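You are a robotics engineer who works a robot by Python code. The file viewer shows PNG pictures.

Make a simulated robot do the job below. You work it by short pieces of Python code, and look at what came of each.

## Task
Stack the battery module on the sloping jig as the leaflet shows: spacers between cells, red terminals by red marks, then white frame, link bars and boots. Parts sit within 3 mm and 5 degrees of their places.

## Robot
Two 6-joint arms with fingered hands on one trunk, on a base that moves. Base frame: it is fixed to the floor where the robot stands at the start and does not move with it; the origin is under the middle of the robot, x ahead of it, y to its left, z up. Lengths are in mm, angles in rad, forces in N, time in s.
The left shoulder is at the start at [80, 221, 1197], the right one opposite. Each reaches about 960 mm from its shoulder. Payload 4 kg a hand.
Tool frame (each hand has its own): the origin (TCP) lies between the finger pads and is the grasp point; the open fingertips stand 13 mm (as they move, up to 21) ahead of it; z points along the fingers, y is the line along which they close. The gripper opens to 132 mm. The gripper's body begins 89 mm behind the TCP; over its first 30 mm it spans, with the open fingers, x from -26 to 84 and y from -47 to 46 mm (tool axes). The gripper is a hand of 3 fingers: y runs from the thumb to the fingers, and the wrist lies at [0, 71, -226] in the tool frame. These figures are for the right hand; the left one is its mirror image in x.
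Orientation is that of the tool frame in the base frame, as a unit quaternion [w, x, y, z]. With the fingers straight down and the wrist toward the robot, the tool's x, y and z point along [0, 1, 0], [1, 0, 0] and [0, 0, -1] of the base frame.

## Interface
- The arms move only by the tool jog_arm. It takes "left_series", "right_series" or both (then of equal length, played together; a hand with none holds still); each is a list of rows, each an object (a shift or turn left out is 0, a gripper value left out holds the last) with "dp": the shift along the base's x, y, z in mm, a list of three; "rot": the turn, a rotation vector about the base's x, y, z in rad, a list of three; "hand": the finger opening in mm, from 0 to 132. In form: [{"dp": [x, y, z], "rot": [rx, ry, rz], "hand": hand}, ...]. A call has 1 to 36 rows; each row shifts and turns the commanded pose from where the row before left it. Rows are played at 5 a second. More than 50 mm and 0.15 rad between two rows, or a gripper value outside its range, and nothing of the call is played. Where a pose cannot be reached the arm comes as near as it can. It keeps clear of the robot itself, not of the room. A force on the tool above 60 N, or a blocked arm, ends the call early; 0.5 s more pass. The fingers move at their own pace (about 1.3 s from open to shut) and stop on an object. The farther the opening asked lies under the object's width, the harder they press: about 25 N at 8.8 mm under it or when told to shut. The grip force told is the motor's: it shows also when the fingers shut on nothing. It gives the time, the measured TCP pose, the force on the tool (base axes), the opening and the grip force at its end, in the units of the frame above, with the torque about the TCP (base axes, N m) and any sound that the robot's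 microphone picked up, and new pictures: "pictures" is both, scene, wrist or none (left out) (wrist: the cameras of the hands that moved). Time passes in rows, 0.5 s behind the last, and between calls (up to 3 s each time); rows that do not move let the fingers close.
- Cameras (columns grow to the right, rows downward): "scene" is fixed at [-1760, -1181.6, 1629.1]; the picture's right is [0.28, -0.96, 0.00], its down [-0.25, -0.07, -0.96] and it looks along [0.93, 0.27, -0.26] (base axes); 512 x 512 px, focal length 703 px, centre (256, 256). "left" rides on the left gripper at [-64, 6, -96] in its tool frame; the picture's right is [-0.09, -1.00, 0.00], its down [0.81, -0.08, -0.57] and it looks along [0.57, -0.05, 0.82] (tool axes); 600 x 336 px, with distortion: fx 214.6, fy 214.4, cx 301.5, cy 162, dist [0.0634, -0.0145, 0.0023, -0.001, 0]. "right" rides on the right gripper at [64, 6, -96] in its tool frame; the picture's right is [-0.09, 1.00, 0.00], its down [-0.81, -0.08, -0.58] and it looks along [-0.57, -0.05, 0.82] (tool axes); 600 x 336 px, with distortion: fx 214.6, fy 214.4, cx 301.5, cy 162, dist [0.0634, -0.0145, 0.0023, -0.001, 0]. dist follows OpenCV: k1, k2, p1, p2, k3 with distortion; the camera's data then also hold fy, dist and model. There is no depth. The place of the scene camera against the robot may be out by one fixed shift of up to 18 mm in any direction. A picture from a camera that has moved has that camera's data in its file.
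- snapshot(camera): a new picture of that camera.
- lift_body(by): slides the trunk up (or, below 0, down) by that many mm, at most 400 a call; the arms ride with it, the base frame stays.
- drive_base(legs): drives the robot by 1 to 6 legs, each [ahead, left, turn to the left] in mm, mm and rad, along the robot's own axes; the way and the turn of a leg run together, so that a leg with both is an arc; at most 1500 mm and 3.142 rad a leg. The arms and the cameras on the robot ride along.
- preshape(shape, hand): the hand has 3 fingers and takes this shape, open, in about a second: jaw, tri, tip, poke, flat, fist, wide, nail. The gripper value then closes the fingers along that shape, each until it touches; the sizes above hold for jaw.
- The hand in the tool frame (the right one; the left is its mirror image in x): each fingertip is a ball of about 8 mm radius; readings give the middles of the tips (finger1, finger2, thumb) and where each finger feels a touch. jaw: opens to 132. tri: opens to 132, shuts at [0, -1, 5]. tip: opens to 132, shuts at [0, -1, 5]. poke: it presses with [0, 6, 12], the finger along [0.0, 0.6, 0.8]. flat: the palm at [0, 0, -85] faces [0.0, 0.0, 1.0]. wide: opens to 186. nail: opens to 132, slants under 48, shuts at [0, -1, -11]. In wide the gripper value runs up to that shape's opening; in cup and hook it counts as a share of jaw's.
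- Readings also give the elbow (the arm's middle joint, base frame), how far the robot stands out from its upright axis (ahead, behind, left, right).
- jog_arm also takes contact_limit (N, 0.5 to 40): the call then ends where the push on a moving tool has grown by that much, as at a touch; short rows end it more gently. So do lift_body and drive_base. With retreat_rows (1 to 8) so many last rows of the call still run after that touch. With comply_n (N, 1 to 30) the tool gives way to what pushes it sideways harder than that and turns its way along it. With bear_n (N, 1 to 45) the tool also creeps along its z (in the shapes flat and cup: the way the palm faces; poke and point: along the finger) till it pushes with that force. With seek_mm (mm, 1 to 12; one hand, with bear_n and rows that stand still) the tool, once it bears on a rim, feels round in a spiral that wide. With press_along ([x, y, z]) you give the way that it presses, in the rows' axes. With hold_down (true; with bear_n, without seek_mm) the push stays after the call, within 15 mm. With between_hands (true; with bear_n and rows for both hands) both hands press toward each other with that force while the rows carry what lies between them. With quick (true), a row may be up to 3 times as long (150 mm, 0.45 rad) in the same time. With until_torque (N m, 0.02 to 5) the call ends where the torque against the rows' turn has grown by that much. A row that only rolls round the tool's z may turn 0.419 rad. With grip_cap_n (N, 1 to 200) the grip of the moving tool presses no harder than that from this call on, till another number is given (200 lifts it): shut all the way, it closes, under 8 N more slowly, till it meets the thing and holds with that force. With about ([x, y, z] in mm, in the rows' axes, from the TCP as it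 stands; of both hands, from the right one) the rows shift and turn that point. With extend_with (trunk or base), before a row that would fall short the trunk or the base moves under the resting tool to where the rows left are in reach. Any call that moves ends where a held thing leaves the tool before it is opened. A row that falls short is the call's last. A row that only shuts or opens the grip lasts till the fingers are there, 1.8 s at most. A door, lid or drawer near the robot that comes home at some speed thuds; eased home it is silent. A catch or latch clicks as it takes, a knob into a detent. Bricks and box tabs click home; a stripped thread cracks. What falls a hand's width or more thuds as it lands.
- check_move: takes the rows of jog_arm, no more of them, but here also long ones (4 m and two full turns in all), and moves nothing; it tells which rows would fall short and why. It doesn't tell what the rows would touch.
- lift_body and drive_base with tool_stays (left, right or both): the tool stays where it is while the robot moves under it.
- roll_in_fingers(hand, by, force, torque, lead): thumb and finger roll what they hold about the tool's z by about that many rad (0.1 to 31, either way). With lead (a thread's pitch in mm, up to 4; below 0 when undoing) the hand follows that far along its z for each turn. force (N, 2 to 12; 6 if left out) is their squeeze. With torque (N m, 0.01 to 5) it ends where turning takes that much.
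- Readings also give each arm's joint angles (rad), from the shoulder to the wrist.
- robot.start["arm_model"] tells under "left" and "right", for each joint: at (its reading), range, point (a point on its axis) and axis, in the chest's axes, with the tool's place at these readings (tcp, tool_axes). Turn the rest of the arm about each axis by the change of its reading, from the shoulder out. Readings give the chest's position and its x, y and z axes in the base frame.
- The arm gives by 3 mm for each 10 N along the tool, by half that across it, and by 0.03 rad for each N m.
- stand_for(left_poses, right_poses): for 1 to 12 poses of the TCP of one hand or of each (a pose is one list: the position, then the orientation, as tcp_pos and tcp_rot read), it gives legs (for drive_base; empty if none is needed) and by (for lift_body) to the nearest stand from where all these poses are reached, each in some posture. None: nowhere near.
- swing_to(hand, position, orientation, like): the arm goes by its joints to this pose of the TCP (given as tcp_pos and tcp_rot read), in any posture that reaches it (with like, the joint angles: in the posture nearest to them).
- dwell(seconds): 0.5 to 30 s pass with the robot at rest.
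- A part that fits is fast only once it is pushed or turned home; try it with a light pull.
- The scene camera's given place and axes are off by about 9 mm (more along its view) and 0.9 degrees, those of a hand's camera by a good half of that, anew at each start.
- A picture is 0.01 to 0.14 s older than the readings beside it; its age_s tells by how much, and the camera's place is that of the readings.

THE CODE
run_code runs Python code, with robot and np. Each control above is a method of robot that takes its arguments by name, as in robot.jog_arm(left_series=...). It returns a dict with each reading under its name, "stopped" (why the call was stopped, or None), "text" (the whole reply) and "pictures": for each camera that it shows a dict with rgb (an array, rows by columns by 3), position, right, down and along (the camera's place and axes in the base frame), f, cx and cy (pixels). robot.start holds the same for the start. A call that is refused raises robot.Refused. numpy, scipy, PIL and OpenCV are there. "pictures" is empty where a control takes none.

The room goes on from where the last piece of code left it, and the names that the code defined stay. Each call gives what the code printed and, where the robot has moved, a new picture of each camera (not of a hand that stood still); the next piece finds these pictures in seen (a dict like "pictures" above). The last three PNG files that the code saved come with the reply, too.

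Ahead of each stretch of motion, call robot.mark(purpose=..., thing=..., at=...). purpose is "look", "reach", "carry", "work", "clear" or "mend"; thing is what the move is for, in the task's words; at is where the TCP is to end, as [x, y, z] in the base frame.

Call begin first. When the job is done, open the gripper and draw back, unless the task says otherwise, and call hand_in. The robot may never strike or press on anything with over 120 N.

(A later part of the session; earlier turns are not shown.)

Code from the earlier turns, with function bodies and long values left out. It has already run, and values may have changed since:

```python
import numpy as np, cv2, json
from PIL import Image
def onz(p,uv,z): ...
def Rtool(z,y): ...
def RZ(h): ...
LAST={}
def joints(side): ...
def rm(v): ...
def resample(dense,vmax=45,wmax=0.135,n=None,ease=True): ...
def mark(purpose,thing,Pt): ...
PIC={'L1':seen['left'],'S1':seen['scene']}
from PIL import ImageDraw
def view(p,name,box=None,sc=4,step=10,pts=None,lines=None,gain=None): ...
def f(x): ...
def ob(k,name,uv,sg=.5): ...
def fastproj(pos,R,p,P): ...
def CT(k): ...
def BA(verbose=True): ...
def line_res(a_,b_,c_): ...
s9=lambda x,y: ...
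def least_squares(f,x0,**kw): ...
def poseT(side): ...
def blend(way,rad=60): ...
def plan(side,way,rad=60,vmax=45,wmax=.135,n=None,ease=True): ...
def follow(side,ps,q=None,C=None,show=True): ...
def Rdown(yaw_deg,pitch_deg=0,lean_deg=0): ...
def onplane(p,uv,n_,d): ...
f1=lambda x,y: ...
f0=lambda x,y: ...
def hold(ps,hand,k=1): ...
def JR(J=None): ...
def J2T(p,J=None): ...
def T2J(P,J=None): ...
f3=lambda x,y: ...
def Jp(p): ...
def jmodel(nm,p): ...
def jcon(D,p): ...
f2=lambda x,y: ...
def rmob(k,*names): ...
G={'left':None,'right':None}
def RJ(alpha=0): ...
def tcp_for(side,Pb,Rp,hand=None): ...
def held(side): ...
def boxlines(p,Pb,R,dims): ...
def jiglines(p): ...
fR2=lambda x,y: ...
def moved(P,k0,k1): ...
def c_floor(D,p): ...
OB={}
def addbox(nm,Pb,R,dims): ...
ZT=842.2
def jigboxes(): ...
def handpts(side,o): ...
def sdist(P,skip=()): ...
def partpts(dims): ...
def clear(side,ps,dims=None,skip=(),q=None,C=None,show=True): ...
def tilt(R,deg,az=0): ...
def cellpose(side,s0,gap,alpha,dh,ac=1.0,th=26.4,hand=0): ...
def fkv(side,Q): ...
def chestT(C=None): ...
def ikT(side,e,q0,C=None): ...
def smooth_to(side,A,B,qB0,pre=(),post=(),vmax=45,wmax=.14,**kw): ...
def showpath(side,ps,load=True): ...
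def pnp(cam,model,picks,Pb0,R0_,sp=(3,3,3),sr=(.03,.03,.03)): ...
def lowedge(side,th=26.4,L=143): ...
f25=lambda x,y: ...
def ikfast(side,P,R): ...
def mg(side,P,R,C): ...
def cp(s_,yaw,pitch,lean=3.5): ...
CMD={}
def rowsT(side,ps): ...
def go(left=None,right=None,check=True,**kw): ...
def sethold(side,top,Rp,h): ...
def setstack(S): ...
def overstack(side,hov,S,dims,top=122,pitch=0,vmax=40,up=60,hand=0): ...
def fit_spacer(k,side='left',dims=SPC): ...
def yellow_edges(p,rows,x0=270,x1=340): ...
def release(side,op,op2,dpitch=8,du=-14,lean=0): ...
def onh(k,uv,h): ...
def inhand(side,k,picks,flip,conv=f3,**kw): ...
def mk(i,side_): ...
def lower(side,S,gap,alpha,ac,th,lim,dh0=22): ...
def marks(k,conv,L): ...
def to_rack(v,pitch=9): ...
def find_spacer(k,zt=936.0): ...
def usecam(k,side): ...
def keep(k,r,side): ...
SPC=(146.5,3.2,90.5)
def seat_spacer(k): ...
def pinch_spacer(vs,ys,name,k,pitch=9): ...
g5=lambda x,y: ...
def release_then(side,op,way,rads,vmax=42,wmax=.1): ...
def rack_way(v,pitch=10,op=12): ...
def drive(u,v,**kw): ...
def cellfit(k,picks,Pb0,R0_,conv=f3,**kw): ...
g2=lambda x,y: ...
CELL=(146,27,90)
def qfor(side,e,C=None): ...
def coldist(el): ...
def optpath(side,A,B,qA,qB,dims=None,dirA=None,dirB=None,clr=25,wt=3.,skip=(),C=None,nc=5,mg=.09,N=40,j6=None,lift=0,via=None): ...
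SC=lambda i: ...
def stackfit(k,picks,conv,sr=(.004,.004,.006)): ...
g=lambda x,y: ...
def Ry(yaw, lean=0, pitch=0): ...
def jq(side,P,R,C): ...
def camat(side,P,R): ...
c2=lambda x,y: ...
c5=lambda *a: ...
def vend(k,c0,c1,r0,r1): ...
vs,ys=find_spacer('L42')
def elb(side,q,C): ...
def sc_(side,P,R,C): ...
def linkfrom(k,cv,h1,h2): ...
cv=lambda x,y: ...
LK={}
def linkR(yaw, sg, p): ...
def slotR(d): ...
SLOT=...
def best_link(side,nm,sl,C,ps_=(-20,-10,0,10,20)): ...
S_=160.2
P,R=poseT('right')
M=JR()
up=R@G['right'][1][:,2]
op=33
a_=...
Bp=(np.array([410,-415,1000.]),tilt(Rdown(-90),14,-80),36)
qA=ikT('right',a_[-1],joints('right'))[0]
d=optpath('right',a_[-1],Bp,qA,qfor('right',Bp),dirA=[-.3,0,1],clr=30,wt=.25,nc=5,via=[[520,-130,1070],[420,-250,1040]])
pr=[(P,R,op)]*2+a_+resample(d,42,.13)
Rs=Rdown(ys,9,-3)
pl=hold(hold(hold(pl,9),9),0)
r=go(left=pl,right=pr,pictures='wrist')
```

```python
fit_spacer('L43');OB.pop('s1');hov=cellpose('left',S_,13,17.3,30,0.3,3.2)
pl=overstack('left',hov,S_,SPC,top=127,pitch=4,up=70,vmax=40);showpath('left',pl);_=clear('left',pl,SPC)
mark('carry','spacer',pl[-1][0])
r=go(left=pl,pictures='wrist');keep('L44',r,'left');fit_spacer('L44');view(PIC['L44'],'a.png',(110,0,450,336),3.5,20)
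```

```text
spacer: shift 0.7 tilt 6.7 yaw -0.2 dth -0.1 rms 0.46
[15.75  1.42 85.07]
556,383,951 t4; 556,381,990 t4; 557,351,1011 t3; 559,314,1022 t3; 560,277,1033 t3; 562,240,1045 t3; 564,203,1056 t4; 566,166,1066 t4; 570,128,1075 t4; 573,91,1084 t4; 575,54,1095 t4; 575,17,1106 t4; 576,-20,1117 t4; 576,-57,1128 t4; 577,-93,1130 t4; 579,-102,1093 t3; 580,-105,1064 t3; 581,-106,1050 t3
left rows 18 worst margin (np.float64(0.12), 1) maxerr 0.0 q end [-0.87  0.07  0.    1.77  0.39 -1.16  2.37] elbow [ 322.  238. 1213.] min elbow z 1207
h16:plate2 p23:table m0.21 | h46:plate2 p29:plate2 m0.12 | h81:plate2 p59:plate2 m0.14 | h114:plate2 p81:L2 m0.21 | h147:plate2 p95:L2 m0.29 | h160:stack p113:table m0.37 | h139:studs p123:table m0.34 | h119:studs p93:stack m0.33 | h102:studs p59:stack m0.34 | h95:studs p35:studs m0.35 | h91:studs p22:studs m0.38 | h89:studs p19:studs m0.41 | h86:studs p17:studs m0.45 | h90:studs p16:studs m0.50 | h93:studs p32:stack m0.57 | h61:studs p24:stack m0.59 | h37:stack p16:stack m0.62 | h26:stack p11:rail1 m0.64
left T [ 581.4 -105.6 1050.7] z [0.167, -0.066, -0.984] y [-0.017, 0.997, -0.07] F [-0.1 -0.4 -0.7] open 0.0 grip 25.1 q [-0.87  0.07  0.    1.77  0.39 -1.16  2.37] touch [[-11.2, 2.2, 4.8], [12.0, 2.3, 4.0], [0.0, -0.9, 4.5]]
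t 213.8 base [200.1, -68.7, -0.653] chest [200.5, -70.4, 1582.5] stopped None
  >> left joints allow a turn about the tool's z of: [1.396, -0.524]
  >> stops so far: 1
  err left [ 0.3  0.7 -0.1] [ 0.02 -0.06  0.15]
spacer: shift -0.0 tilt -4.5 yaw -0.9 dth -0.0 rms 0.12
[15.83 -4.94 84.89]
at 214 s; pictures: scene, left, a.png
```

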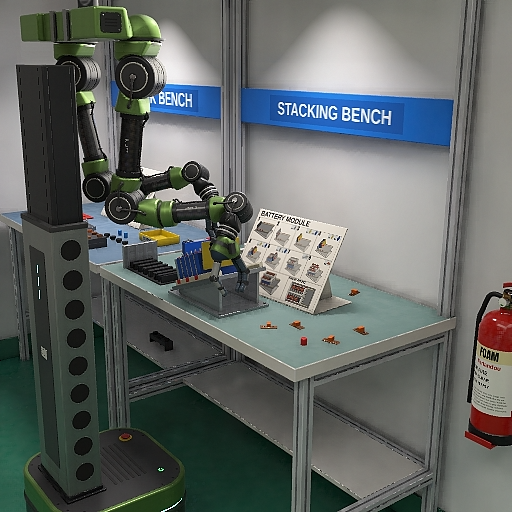

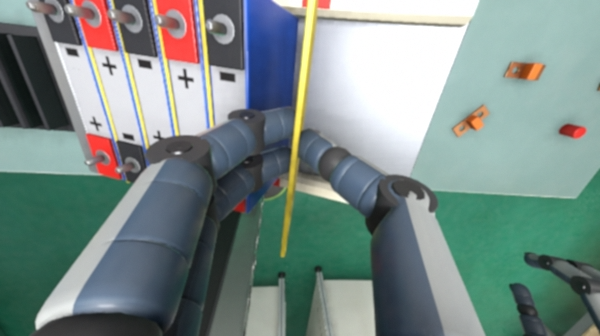

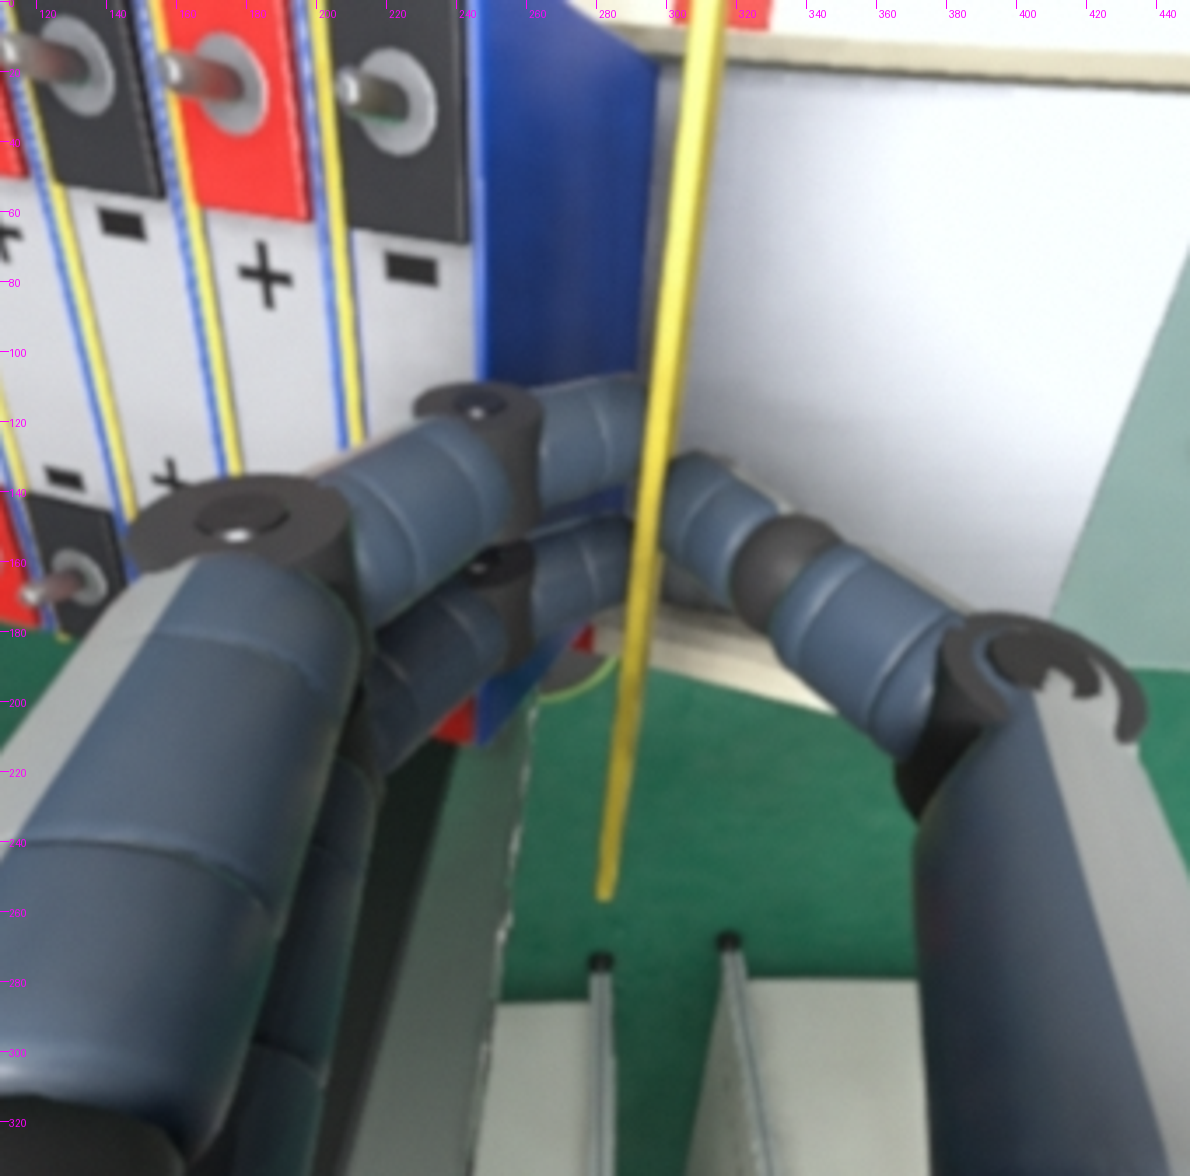

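```python
cv=lambda x,y:(x/3.5+109.5,y/3.5-.5)
c_=stackfit('L44',{'3pb':(80,66),'3minus':(122,224),'4pr':(231,84),'4plus':(265,275),'5pb':(395,101),'5minus':(412,269),'2minus':(64,478),'2pb':(79,577)},cv)
lowedge('left',3.2,146.5)
CMD.pop('left',None);Sx=S_+c_[1];ac=c_[0]-.4;h0=c_[2]
ps=plan('left',[cellpose('left',Sx,3.5,17.3,22+h0,ac,3.2),cellpose('left',Sx,1.8,17.3,8+h0,ac,3.2),cellpose('left',Sx,.8,17.3,-5+h0,ac,3.2)],6,4,.03,ease=False)
assert abs(c_).max()<4
mark('carry','spacer',ps[-1][0])
r=go(left=ps,contact_limit=7,comply_n=1.5,pictures='wrist');keep('L45',r,'left');lowedge('left',3.2,146.5)
view(PIC['L45'],'a.png',(110,0,450,336),3.5,20)
```

```text
pnp shift [-0.66  1.27  0.23] rot deg [-0.05  0.12  0.15] rms px 0.34
stack top offset (across, s, h) [ 0.05 -1.28  0.35]
foot corners (near-down, near-up, far-down, far-up) [[-74.1, 177.4, 29.8], [-74.1, 180.5, 29.1], [72.4, 179.5, 29.5], [72.4, 182.6, 28.8]] alpha 12.7
left T [ 580.2 -107.5 1017.9] z [0.162, 0.013, -0.987] y [-0.028, 1.0, 0.009] F [-1.   0.5  1.7] open 0.0 grip 25.0 q [-0.9   0.1   0.    1.66  0.32 -1.13  2.39] touch [[-10.6, 1.9, 5.5], [11.9, 2.1, 3.3], [0.2, -1.0, 2.5]]
t 216.6 base [200.1, -68.7, -0.653] chest [200.5, -70.4, 1582.5] stopped stopped in row 10 (left hand): the force on the tool changed by as much as was asked; the commanded pose now lies on the row's line, as far along as the tool got
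  >> left joints allow a turn about the tool's z of: [1.571, -0.349]
  >> stops so far: 1
  >> stopped in row 10 (left hand): the force on the tool changed by as much as was asked; the commanded pose now lies on the row's line, as far along as the tool got
foot corners (near-down, near-up, far-down, far-up) [[-74.1, 162.3, -0.7], [-74.2, 165.4, -1.6], [72.4, 162.9, -0.8], [72.3, 166.0, -1.8]] alpha 17.3
at 217 s; pictures: scene, left, a.png
```

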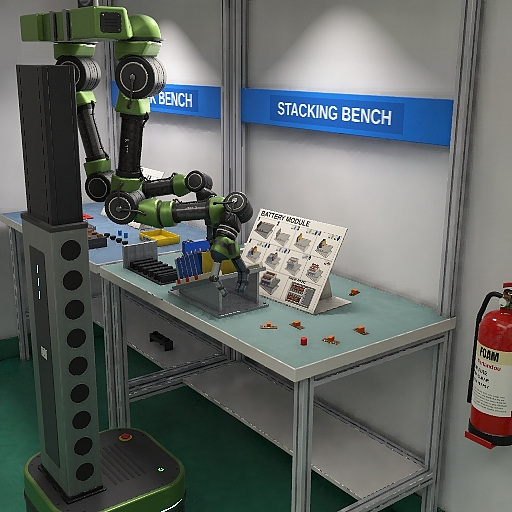

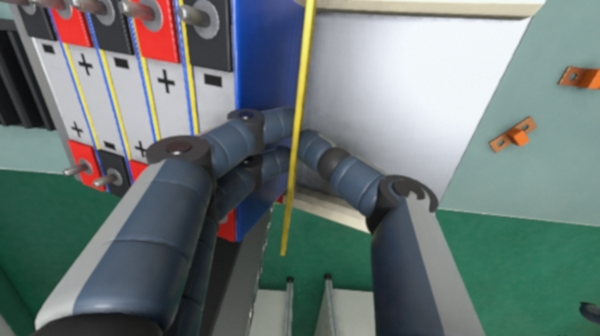

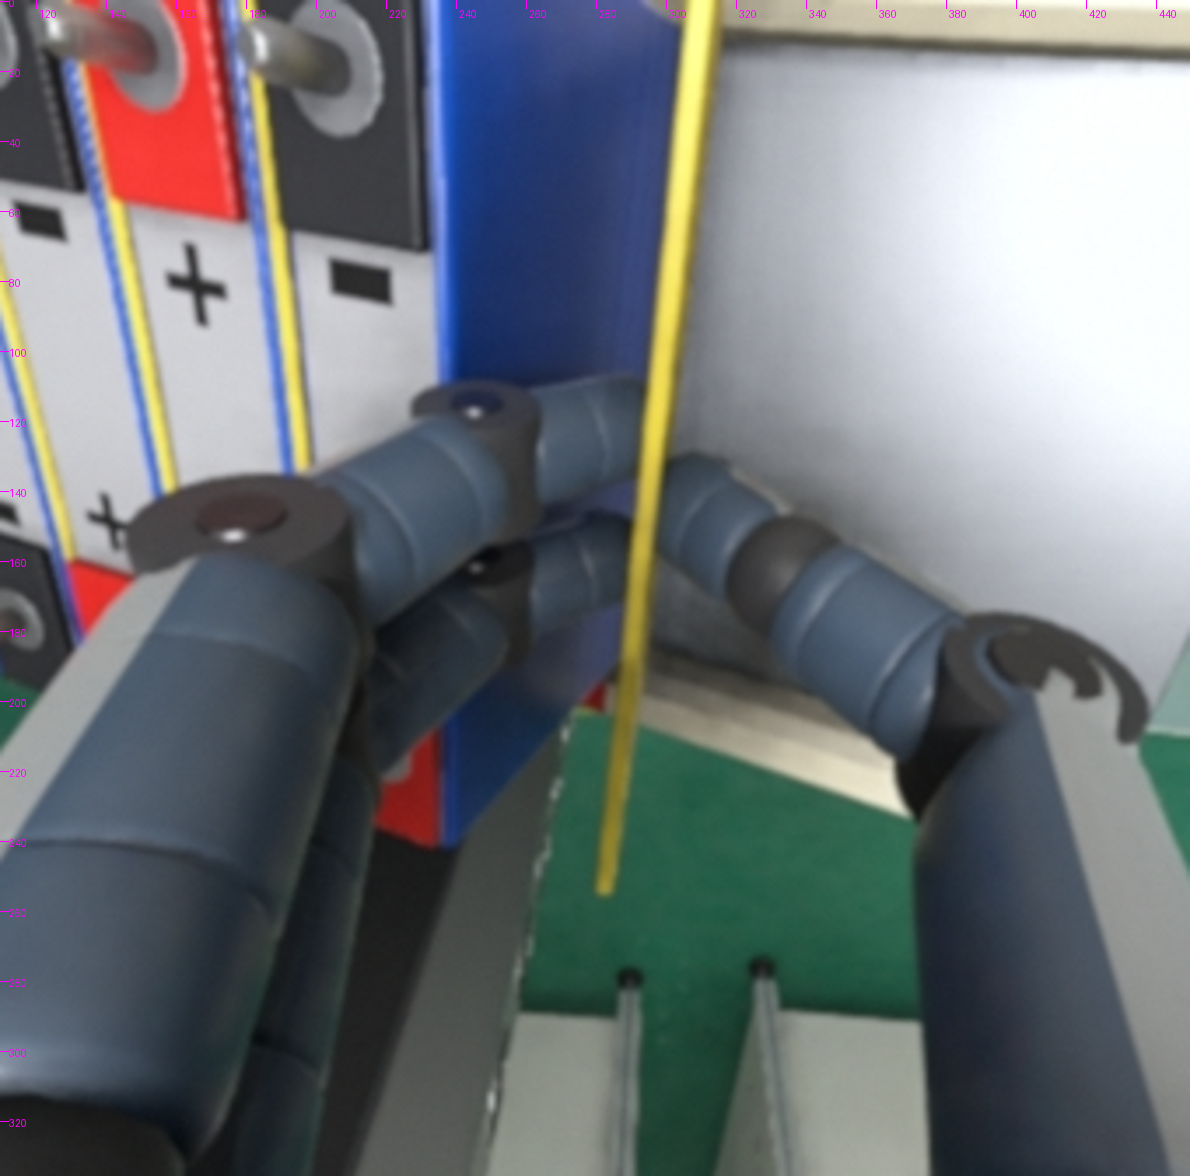

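```python
def spacer_go(way,rads,ds=-1.5):
    P,R=poseT('left');M=JR();P1=P+M@[0,ds,.9];up=R@G['left'][1][:,2];CMD.pop('left',None)
    a_=resample(blend([(P1,R,10),(P1+up*7+M@[0,0,4],R,10),(P1+up*8+M@[0,0,24],R,10)],8),12,.08,ease=False)
    return [(P1,R,0),(P1,R,10),(P1,R,10)]+a_+resample(blend([a_[-1],(P1+M@[0,4,70],tilt(R,2),14)]+way,rads),42,.1)
S_=163.4;setstack(S_)
pl=spacer_go([([660,120,1075],Rdown(-2,9),30),([778,335,1020],Rdown(-4.4,7),46),([784.6,347.5,985],Rdown(-4.4,5),46)],[25,90,30])
showpath('left',pl,False);_=clear('left',pl)
mark('reach','cell',pl[-1][0])
r=go(left=pl,pictures='wrist');keep('L46',r,'left');view(PIC['L46'],'a.png',(220,0,380,240),5,10)
```

```text
579,-106,1017 t10; 579,-106,1017 t10; 579,-106,1017 t10; 579,-104,1028 t10; 579,-100,1038 t10; 579,-97,1048 t10; 579,-91,1066 t11; 589,-60,1083 t11; 603,-23,1081 t11; 618,13,1080 t10; 632,50,1078 t10; 648,86,1075 t9; 664,122,1070 t9; 681,157,1064 t9; 699,191,1056 t8; 717,225,1047 t8; 736,259,1039 t8; 755,293,1030 t7; 773,326,1019 t7; 782,342,997 t6; 784,347,985 t5
left rows 21 worst margin (np.float64(0.22), 18) maxerr 0.0 q end [ 0.26  0.36  0.    1.22  0.69 -1.73  1.26] elbow [ 440.  330. 1245.] min elbow z 1207
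h-1:stack m0.62 | h-2:stack m0.62 | h-2:stack m0.62 | h4:stack m0.61 | h9:stack m0.60 | h16:stack m0.60 | h29:studs m0.59 | h46:studs m0.65 | h48:studs m0.61 | h59:studs m0.59 | h70:studs m0.53 | h80:studs m0.47 | h92:studs m0.41 | h111:stack m0.36 | h130:stack m0.31 | h121:L2 m0.28 | h93:L2 m0.25 | h72:L2 m0.23 | h60:L2 m0.22 | h40:L2 m0.26 | h30:L2 m0.28
left T [785.1 349.2 983.2] z [0.083, -0.013, -0.996] y [0.077, 0.997, -0.006] F [-0.5  0.1 -0.6] open 42.9 grip 0.1 q [ 0.26  0.36  0.    1.22  0.69 -1.73  1.25] touch None
t 222.5 base [200.1, -68.7, -0.653] chest [202.0, -70.5, 1582.7] stopped None
  >> left joints allow a turn about the tool's z of: [0.698, -1.571]
  >> stops so far: 1
  err left [ 0.5  1.7 -1.8] [-0.35  0.22 -0.02]
at 223 s; pictures: scene, left, a.png
```

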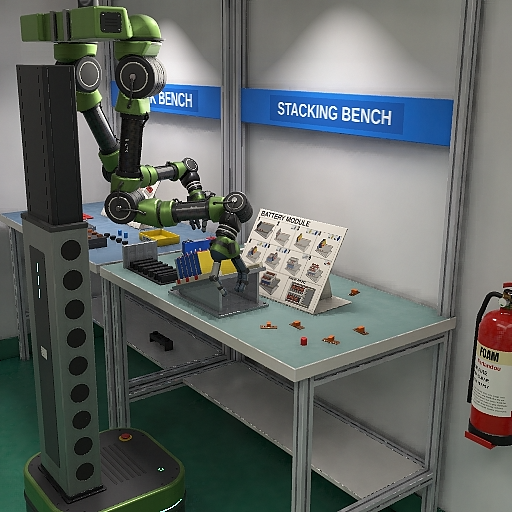

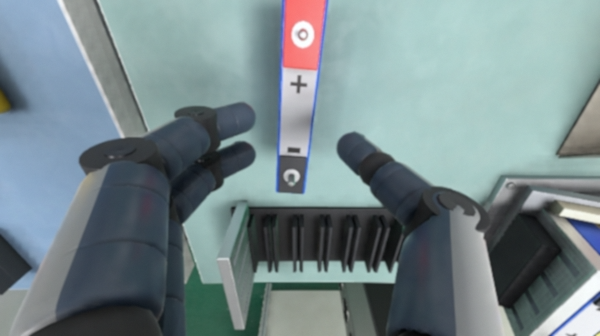

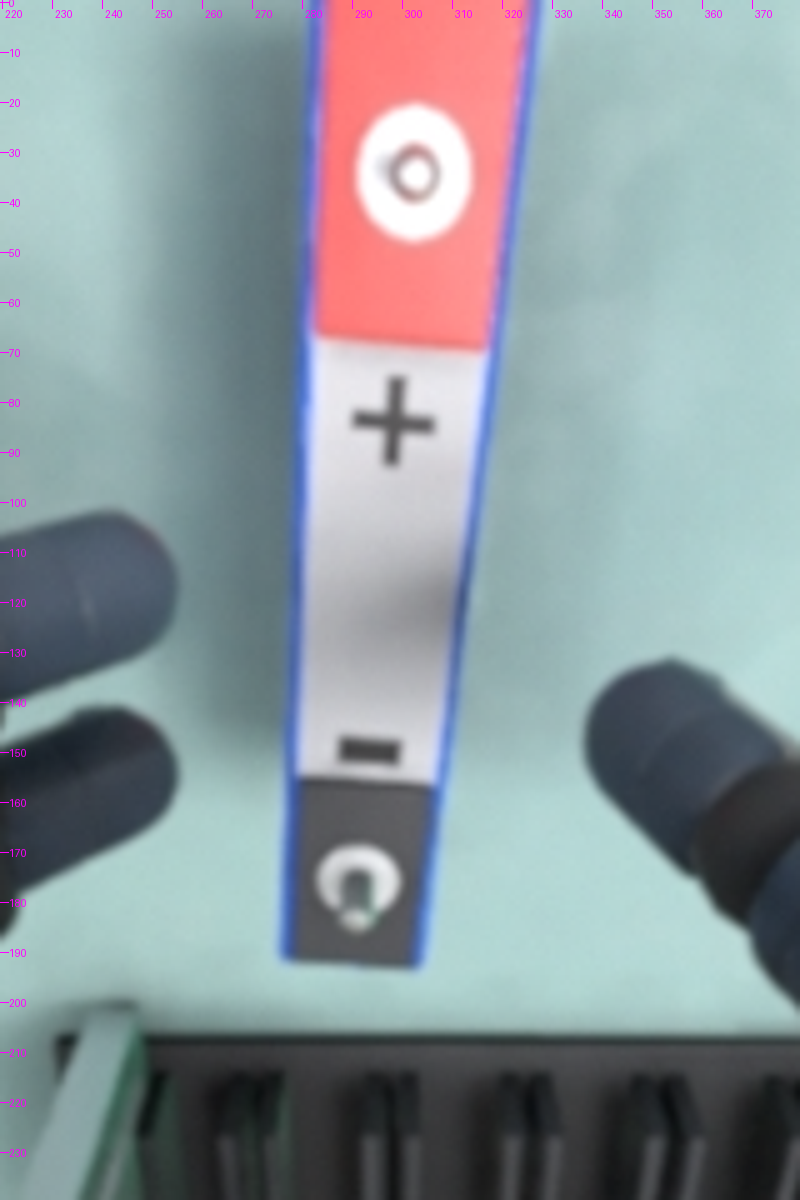

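```python
cv=lambda x,y:(x/5+219.5,y/5-.5)
PL,yL=cellfit('L46',{'pr':(414,172),'sr':(415,174),'ril':(316,334),'rir':(486,351),'plus':(394,421),'minus':(370,751),'bil':(297,777),'bir':(436,787),'pb':(358,880),'sb':(355,917)},[784.6,347.5,ZT],RZ(np.radians(-4.4)),cv,sp=(8,8,1.5),sr=(.004,.004,.1))
addbox('L2',PL,RZ(np.radians(yL)),(146,27,92));CMD.pop('left',None)
Rg=Rdown(yL,5);Pg=PL.copy();Pg[2]=ZT+80.5
pl=plan('left',[(Pg+[0,0,35],Rg,42),(Pg,Rg,42)],12,16,.08);pl=hold(hold(pl,42),0);_=clear('left',pl)
mark('reach','cell',pl[-1][0])
r=go(left=pl,contact_limit=10,pictures='wrist');keep('L47',r,'left');view(PIC['L47'],'a.png',(220,0,400,280),4.3,10)
```

```text
pnp shift [ 0.33  1.04 -3.23] rot deg [-0.01 -0.08  0.18] rms px 0.36
cell at [785.12 348.49 838.97] yaw -4.22
left rows 8 worst margin (np.float64(0.3), 0) maxerr 0.0 q end [ 0.26  0.4   0.    0.97  0.68 -1.57  1.13] elbow [ 455.  335. 1253.] min elbow z 1246
h35:L2 m0.30 | h23:L2 m0.33 | h12:L2 m0.37 | h8:L2 m0.40 | h7:L2 m0.43 | h7:L2 m0.44 | h7:L2 m0.44 | h-14:L2 m0.44
left T [785.  349.3 922.2] z [0.088, -0.001, -0.996] y [0.077, 0.997, 0.006] F [ 0.1  1.  -2.7] open 22.5 grip 25.1 q [ 0.26  0.39  0.    1.    0.68 -1.57  1.13] touch [[-11.7, 14.3, 5.9], [10.9, 14.4, 5.0], [-0.1, -12.8, 3.2]]
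t 227.7 base [200.1, -68.7, -0.653] chest [203.6, -71.6, 1582.8] stopped None
  >> left joints allow a turn about the tool's z of: [4.363, -1.571]
  >> stops so far: 1
  err left [-0.2  0.8 -0.5] [ 0.33 -0.05 -0.17]
at 228 s; pictures: scene, left, a.png
```

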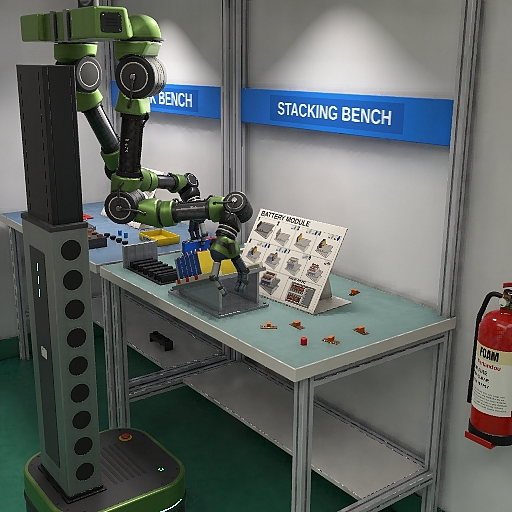

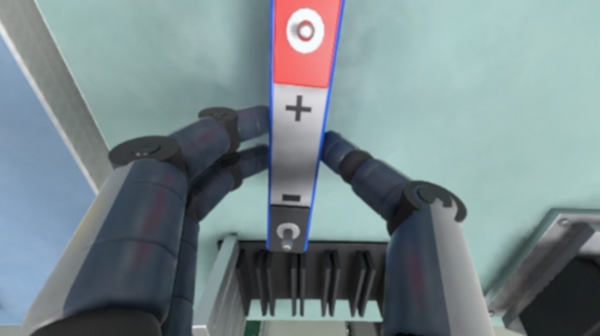

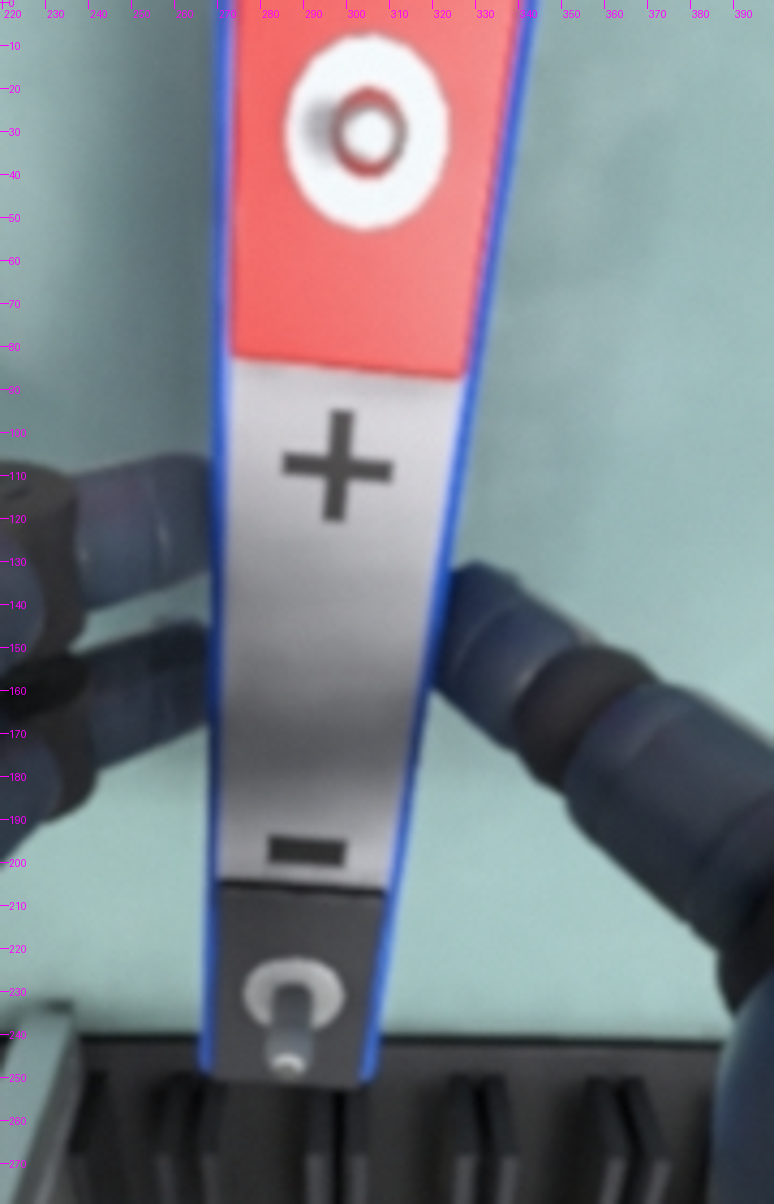

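```python
OB.pop('L2');sethold('left',PL+[0,0,90],RZ(np.radians(yL)),90)
cv=lambda x,y:(x/4.3+219.5,y/4.3-.5)
inhand('left','L47',{'pr':(367,132),'sr':(368,133),'ril':(232,355),'rir':(464,379),'plus':(338,466),'minus':(307,851),'bil':(218,887),'bir':(386,897),'pb':(294,994),'sb':(287,1062)},False,cv)
hov=cellpose('left',S_,13,17.5,30,.6);P,R=poseT('left')
pl=smooth_to('left',(P+[0,0,14],R,0),hov,qfor('left',hov),dims=CELL,dirA=[0,-.2,1],dirB=[0,0.05,-1],clr=24,wt=2.5,nc=6,via=[[760,280,1010],[680,120,1100],[610,-40,1140],[585,-110,1130]],vmax=40,wmax=.1)
showpath('left',pl);_=clear('left',pl,CELL)
```

```text
pnp shift [-0.67  1.13  1.43] rot deg [-0.   -0.01 -0.02] rms px 0.58
in tool [ 7.38  0.25 82.13] top [-0.61  0.72 -7.51]
784,348,942 t0; 779,329,975 t0; 770,301,998 t0; 759,269,1017 t0; 748,236,1034 t0; 737,203,1049 t0; 725,169,1063 t0; 712,134,1076 t0; 699,100,1088 t0; 686,66,1099 t0; 672,32,1110 t0; 659,-2,1121 t0; 644,-37,1129 t0; 627,-71,1133 t1; 605,-101,1124 t1; 586,-117,1096 t2; 580,-120,1068 t2; 580,-119,1055 t3
left rows 18 worst margin (np.float64(0.26), 4) maxerr 0.0 q end [-0.87  0.14  0.    1.71  0.43 -1.23  2.4 ] elbow [ 340.  220. 1217.] min elbow z 1217
h86:table p17:table m0.39 | h119:table p50:table m0.32 | h143:table p74:table m0.28 | h162:table p93:table m0.27 | h157:leaflet p110:table m0.26 | h142:leaflet p121:stack m0.27 | h134:leaflet p89:leaflet m0.29 | h124:studs p62:leaflet m0.30 | h114:studs p44:studs m0.33 | h107:studs p35:studs m0.35 | h100:studs p33:studs m0.37 | h93:studs p30:studs m0.40 | h92:studs p26:studs m0.43 | h95:studs p26:studs m0.47 | h86:studs p26:stack m0.54 | h64:studs p24:stack m0.56 | h40:stack p17:stack m0.58 | h28:stack p11:rail1 m0.61
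at 228 s; pictures: none, as the robot has not moved
```

```python
mark('carry','cell',pl[-1][0])
r=go(left=pl,pictures='wrist');keep('L48',r,'left');view(PIC['L48'],'a.png',(60,0,400,336),3.5,20)
```

```text
left T [ 579.7 -119.3 1058.1] z [0.091, -0.045, -0.995] y [-0.006, 0.999, -0.045] F [ 0.  -1.  -7.8] open 22.2 grip 24.9 q [-0.87  0.14  0.    1.72  0.42 -1.24  2.4 ] touch [[-12.0, 12.8, 6.0], [11.5, 13.8, 4.7], [-0.4, -13.3, 3.2]]
t 232.7 base [200.1, -68.7, -0.653] chest [199.7, -70.7, 1584.3] stopped None
  >> left joints allow a turn about the tool's z of: [1.222, -0.524]
  >> stops so far: 1
  err left [-0.4  0.1  3. ] [ 0.18 -0.12  0.15]
at 233 s; pictures: scene, left, a.png
```

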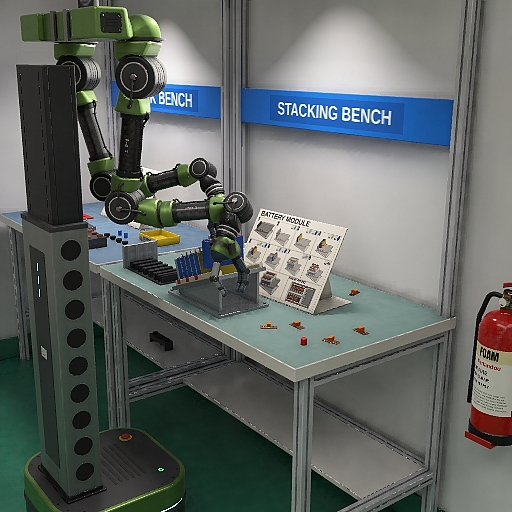

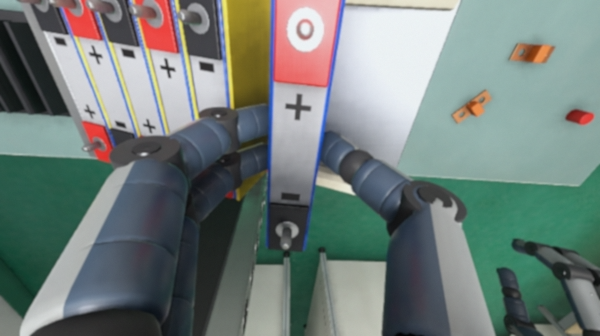

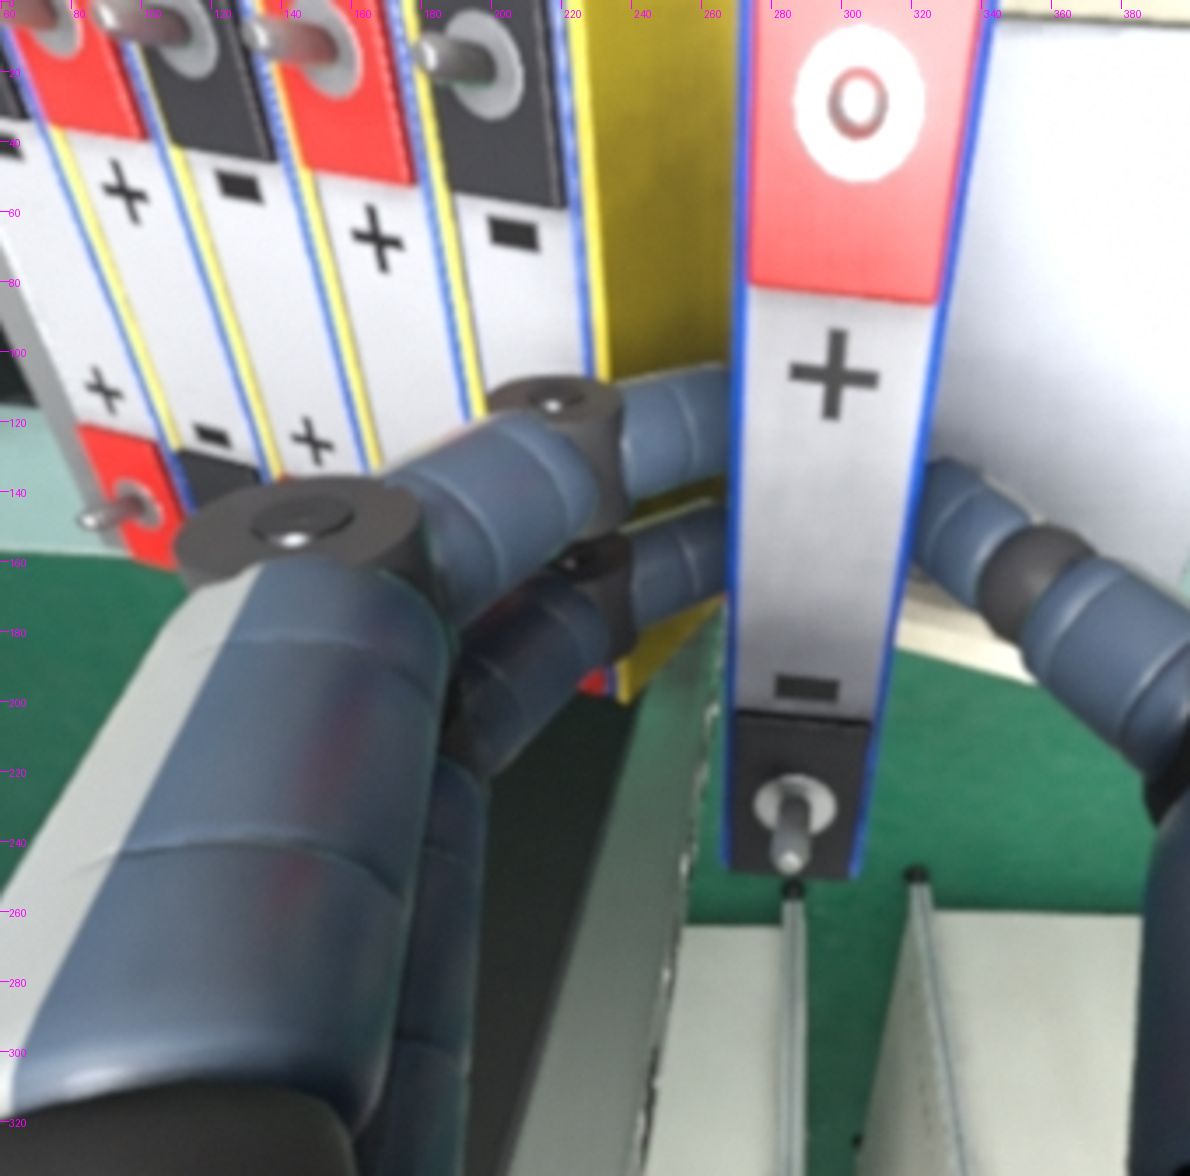

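```python
cv=lambda x,y:(x/3.5+59.5,y/3.5-.5)
inhand('left','L48',{'pr':(859,102),'sr':(858,102),'ril':(750,282),'rir':(937,304),'plus':(834,375),'minus':(807,689),'bil':(735,716),'bir':(870,726),'pb':(795,804),'sb':(791,860)},False,cv)
c_=stackfit('L48',{'5pb':(483,64),'5minus':(514,234),'4plus':(377,239),'3minus':(239,186),'2plus':(125,192),'1plus':(103,389),'2minus':(212,436),'3plus':(312,442),'1pr':(132,504)},cv)
lowedge('left',26.4,146)
CMD.pop('left',None);Sx=S_+c_[1];ac=c_[0]+.5;h0=c_[2]
assert abs(c_).max()<4
ps=plan('left',[cellpose('left',Sx,4,17.5,22+h0,ac),cellpose('left',Sx,1.8,17.5,8+h0,ac),cellpose('left',Sx,1.3,17.5,-6+h0,ac)],6,4,.03,ease=False)
mark('carry','cell',ps[-1][0])
r=go(left=ps,contact_limit=10,comply_n=2,pictures='wrist');keep('L49',r,'left');lowedge('left',26.4,146)
view(PIC['L49'],'a.png',(60,0,400,336),3.5,20)
```

```text
pnp shift [ 0.47  0.26 -0.57] rot deg [-0.47  0.07 -0.35] rms px 0.54
in tool [ 7.07 -0.19 82.72] top [-1.04  1.03 -6.9 ]
pnp shift [ 1.45  0.96 -0.3 ] rot deg [-0.12  0.19  0.02] rms px 0.62
stack top offset (across, s, h) [ 1.82 -0.98 -0.  ]
foot corners (near-down, near-up, far-down, far-up) [[-71.1, 177.4, 39.4], [-71.2, 202.7, 31.6], [74.9, 177.9, 39.6], [74.8, 203.1, 31.8]] alpha 17.2
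left T [ 579.9 -118.7 1025.3] z [0.086, -0.036, -0.996] y [-0.008, 0.999, -0.037] F [-3.5  1.1 -3.3] open 22.3 grip 25.0 q [-0.87  0.13  0.    1.64  0.43 -1.16  2.36] touch [[-11.4, 15.5, 6.0], [11.0, 14.6, 5.1], [-0.3, -12.3, 3.1]]
t 235.5 base [200.1, -68.7, -0.653] chest [199.7, -70.3, 1584.2] stopped stopped in row 11 (left hand): the force on the tool changed by as much as was asked; the commanded pose now lies on the row's line, as far along as the tool got
  >> left joints allow a turn about the tool's z of: [1.396, -0.524]
  >> stops so far: 1
  >> stopped in row 11 (left hand): the force on the tool changed by as much as was asked; the commanded pose now lies on the row's line, as far along as the tool got
foot corners (near-down, near-up, far-down, far-up) [[-72.1, 165.3, 9.6], [-72.2, 190.5, 1.6], [73.9, 165.5, 9.0], [73.8, 190.7, 1.0]] alpha 17.6
at 236 s; pictures: scene, left, a.png
```

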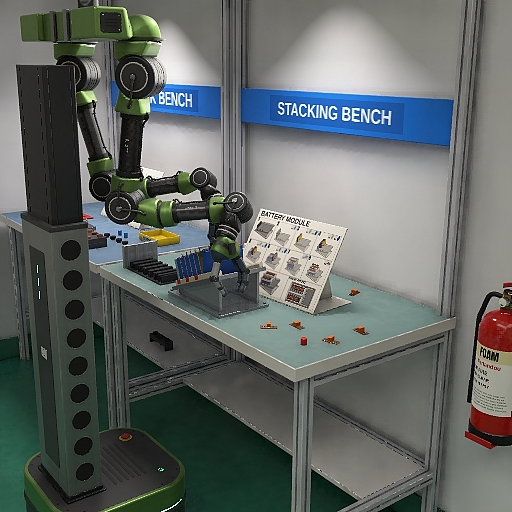

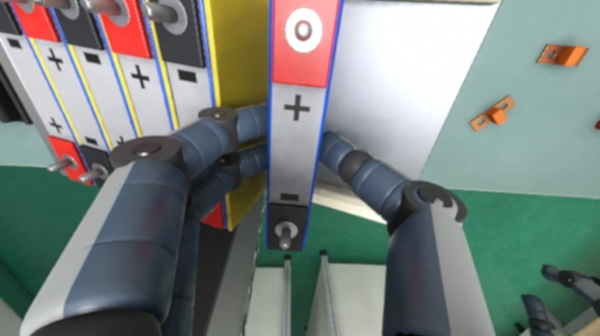

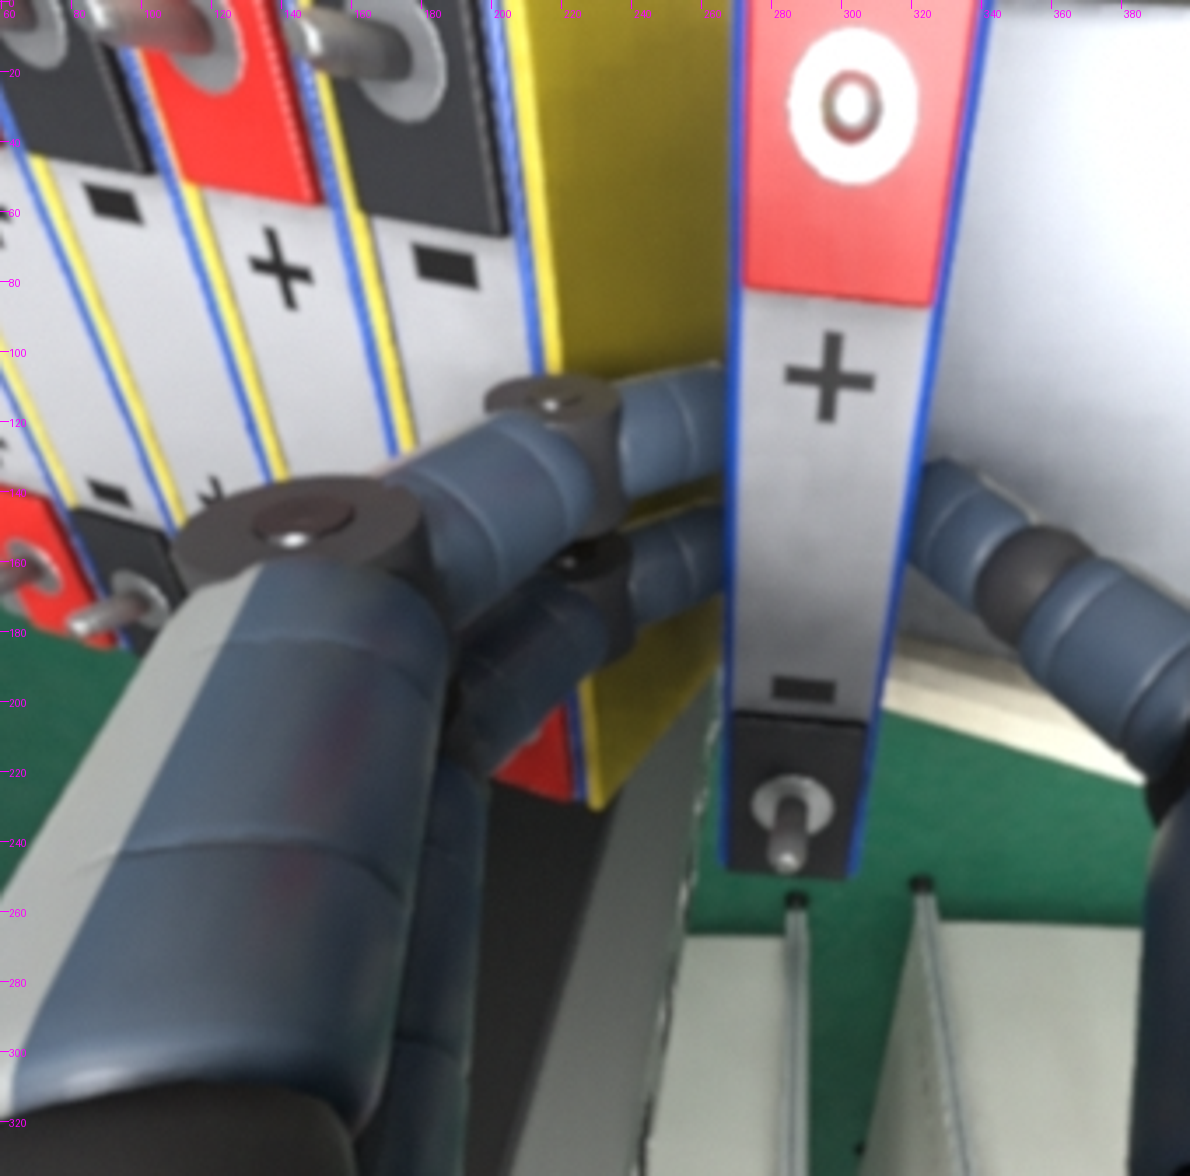

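```python
ks=['L2','L3','L4','L5','L6','L7','L8','L38','L46']
W=Image.new('RGB',(1800,336*3))
for i,k in enumerate(ks):
    im=Image.fromarray(PIC[k]['rgb']);ImageDraw.Draw(im).text((5,5),k,fill=(255,0,255));W.paste(im,(600*(i%3),336*(i//3)))
W.save('a.png')
im=Image.fromarray(PIC['R1']['rgb']).crop((110,0,460,250)).rotate(180).resize((1750,1250),Image.BICUBIC);im.save('b.png')
```

```text
at 236 s; pictures: a.png, b.png
```

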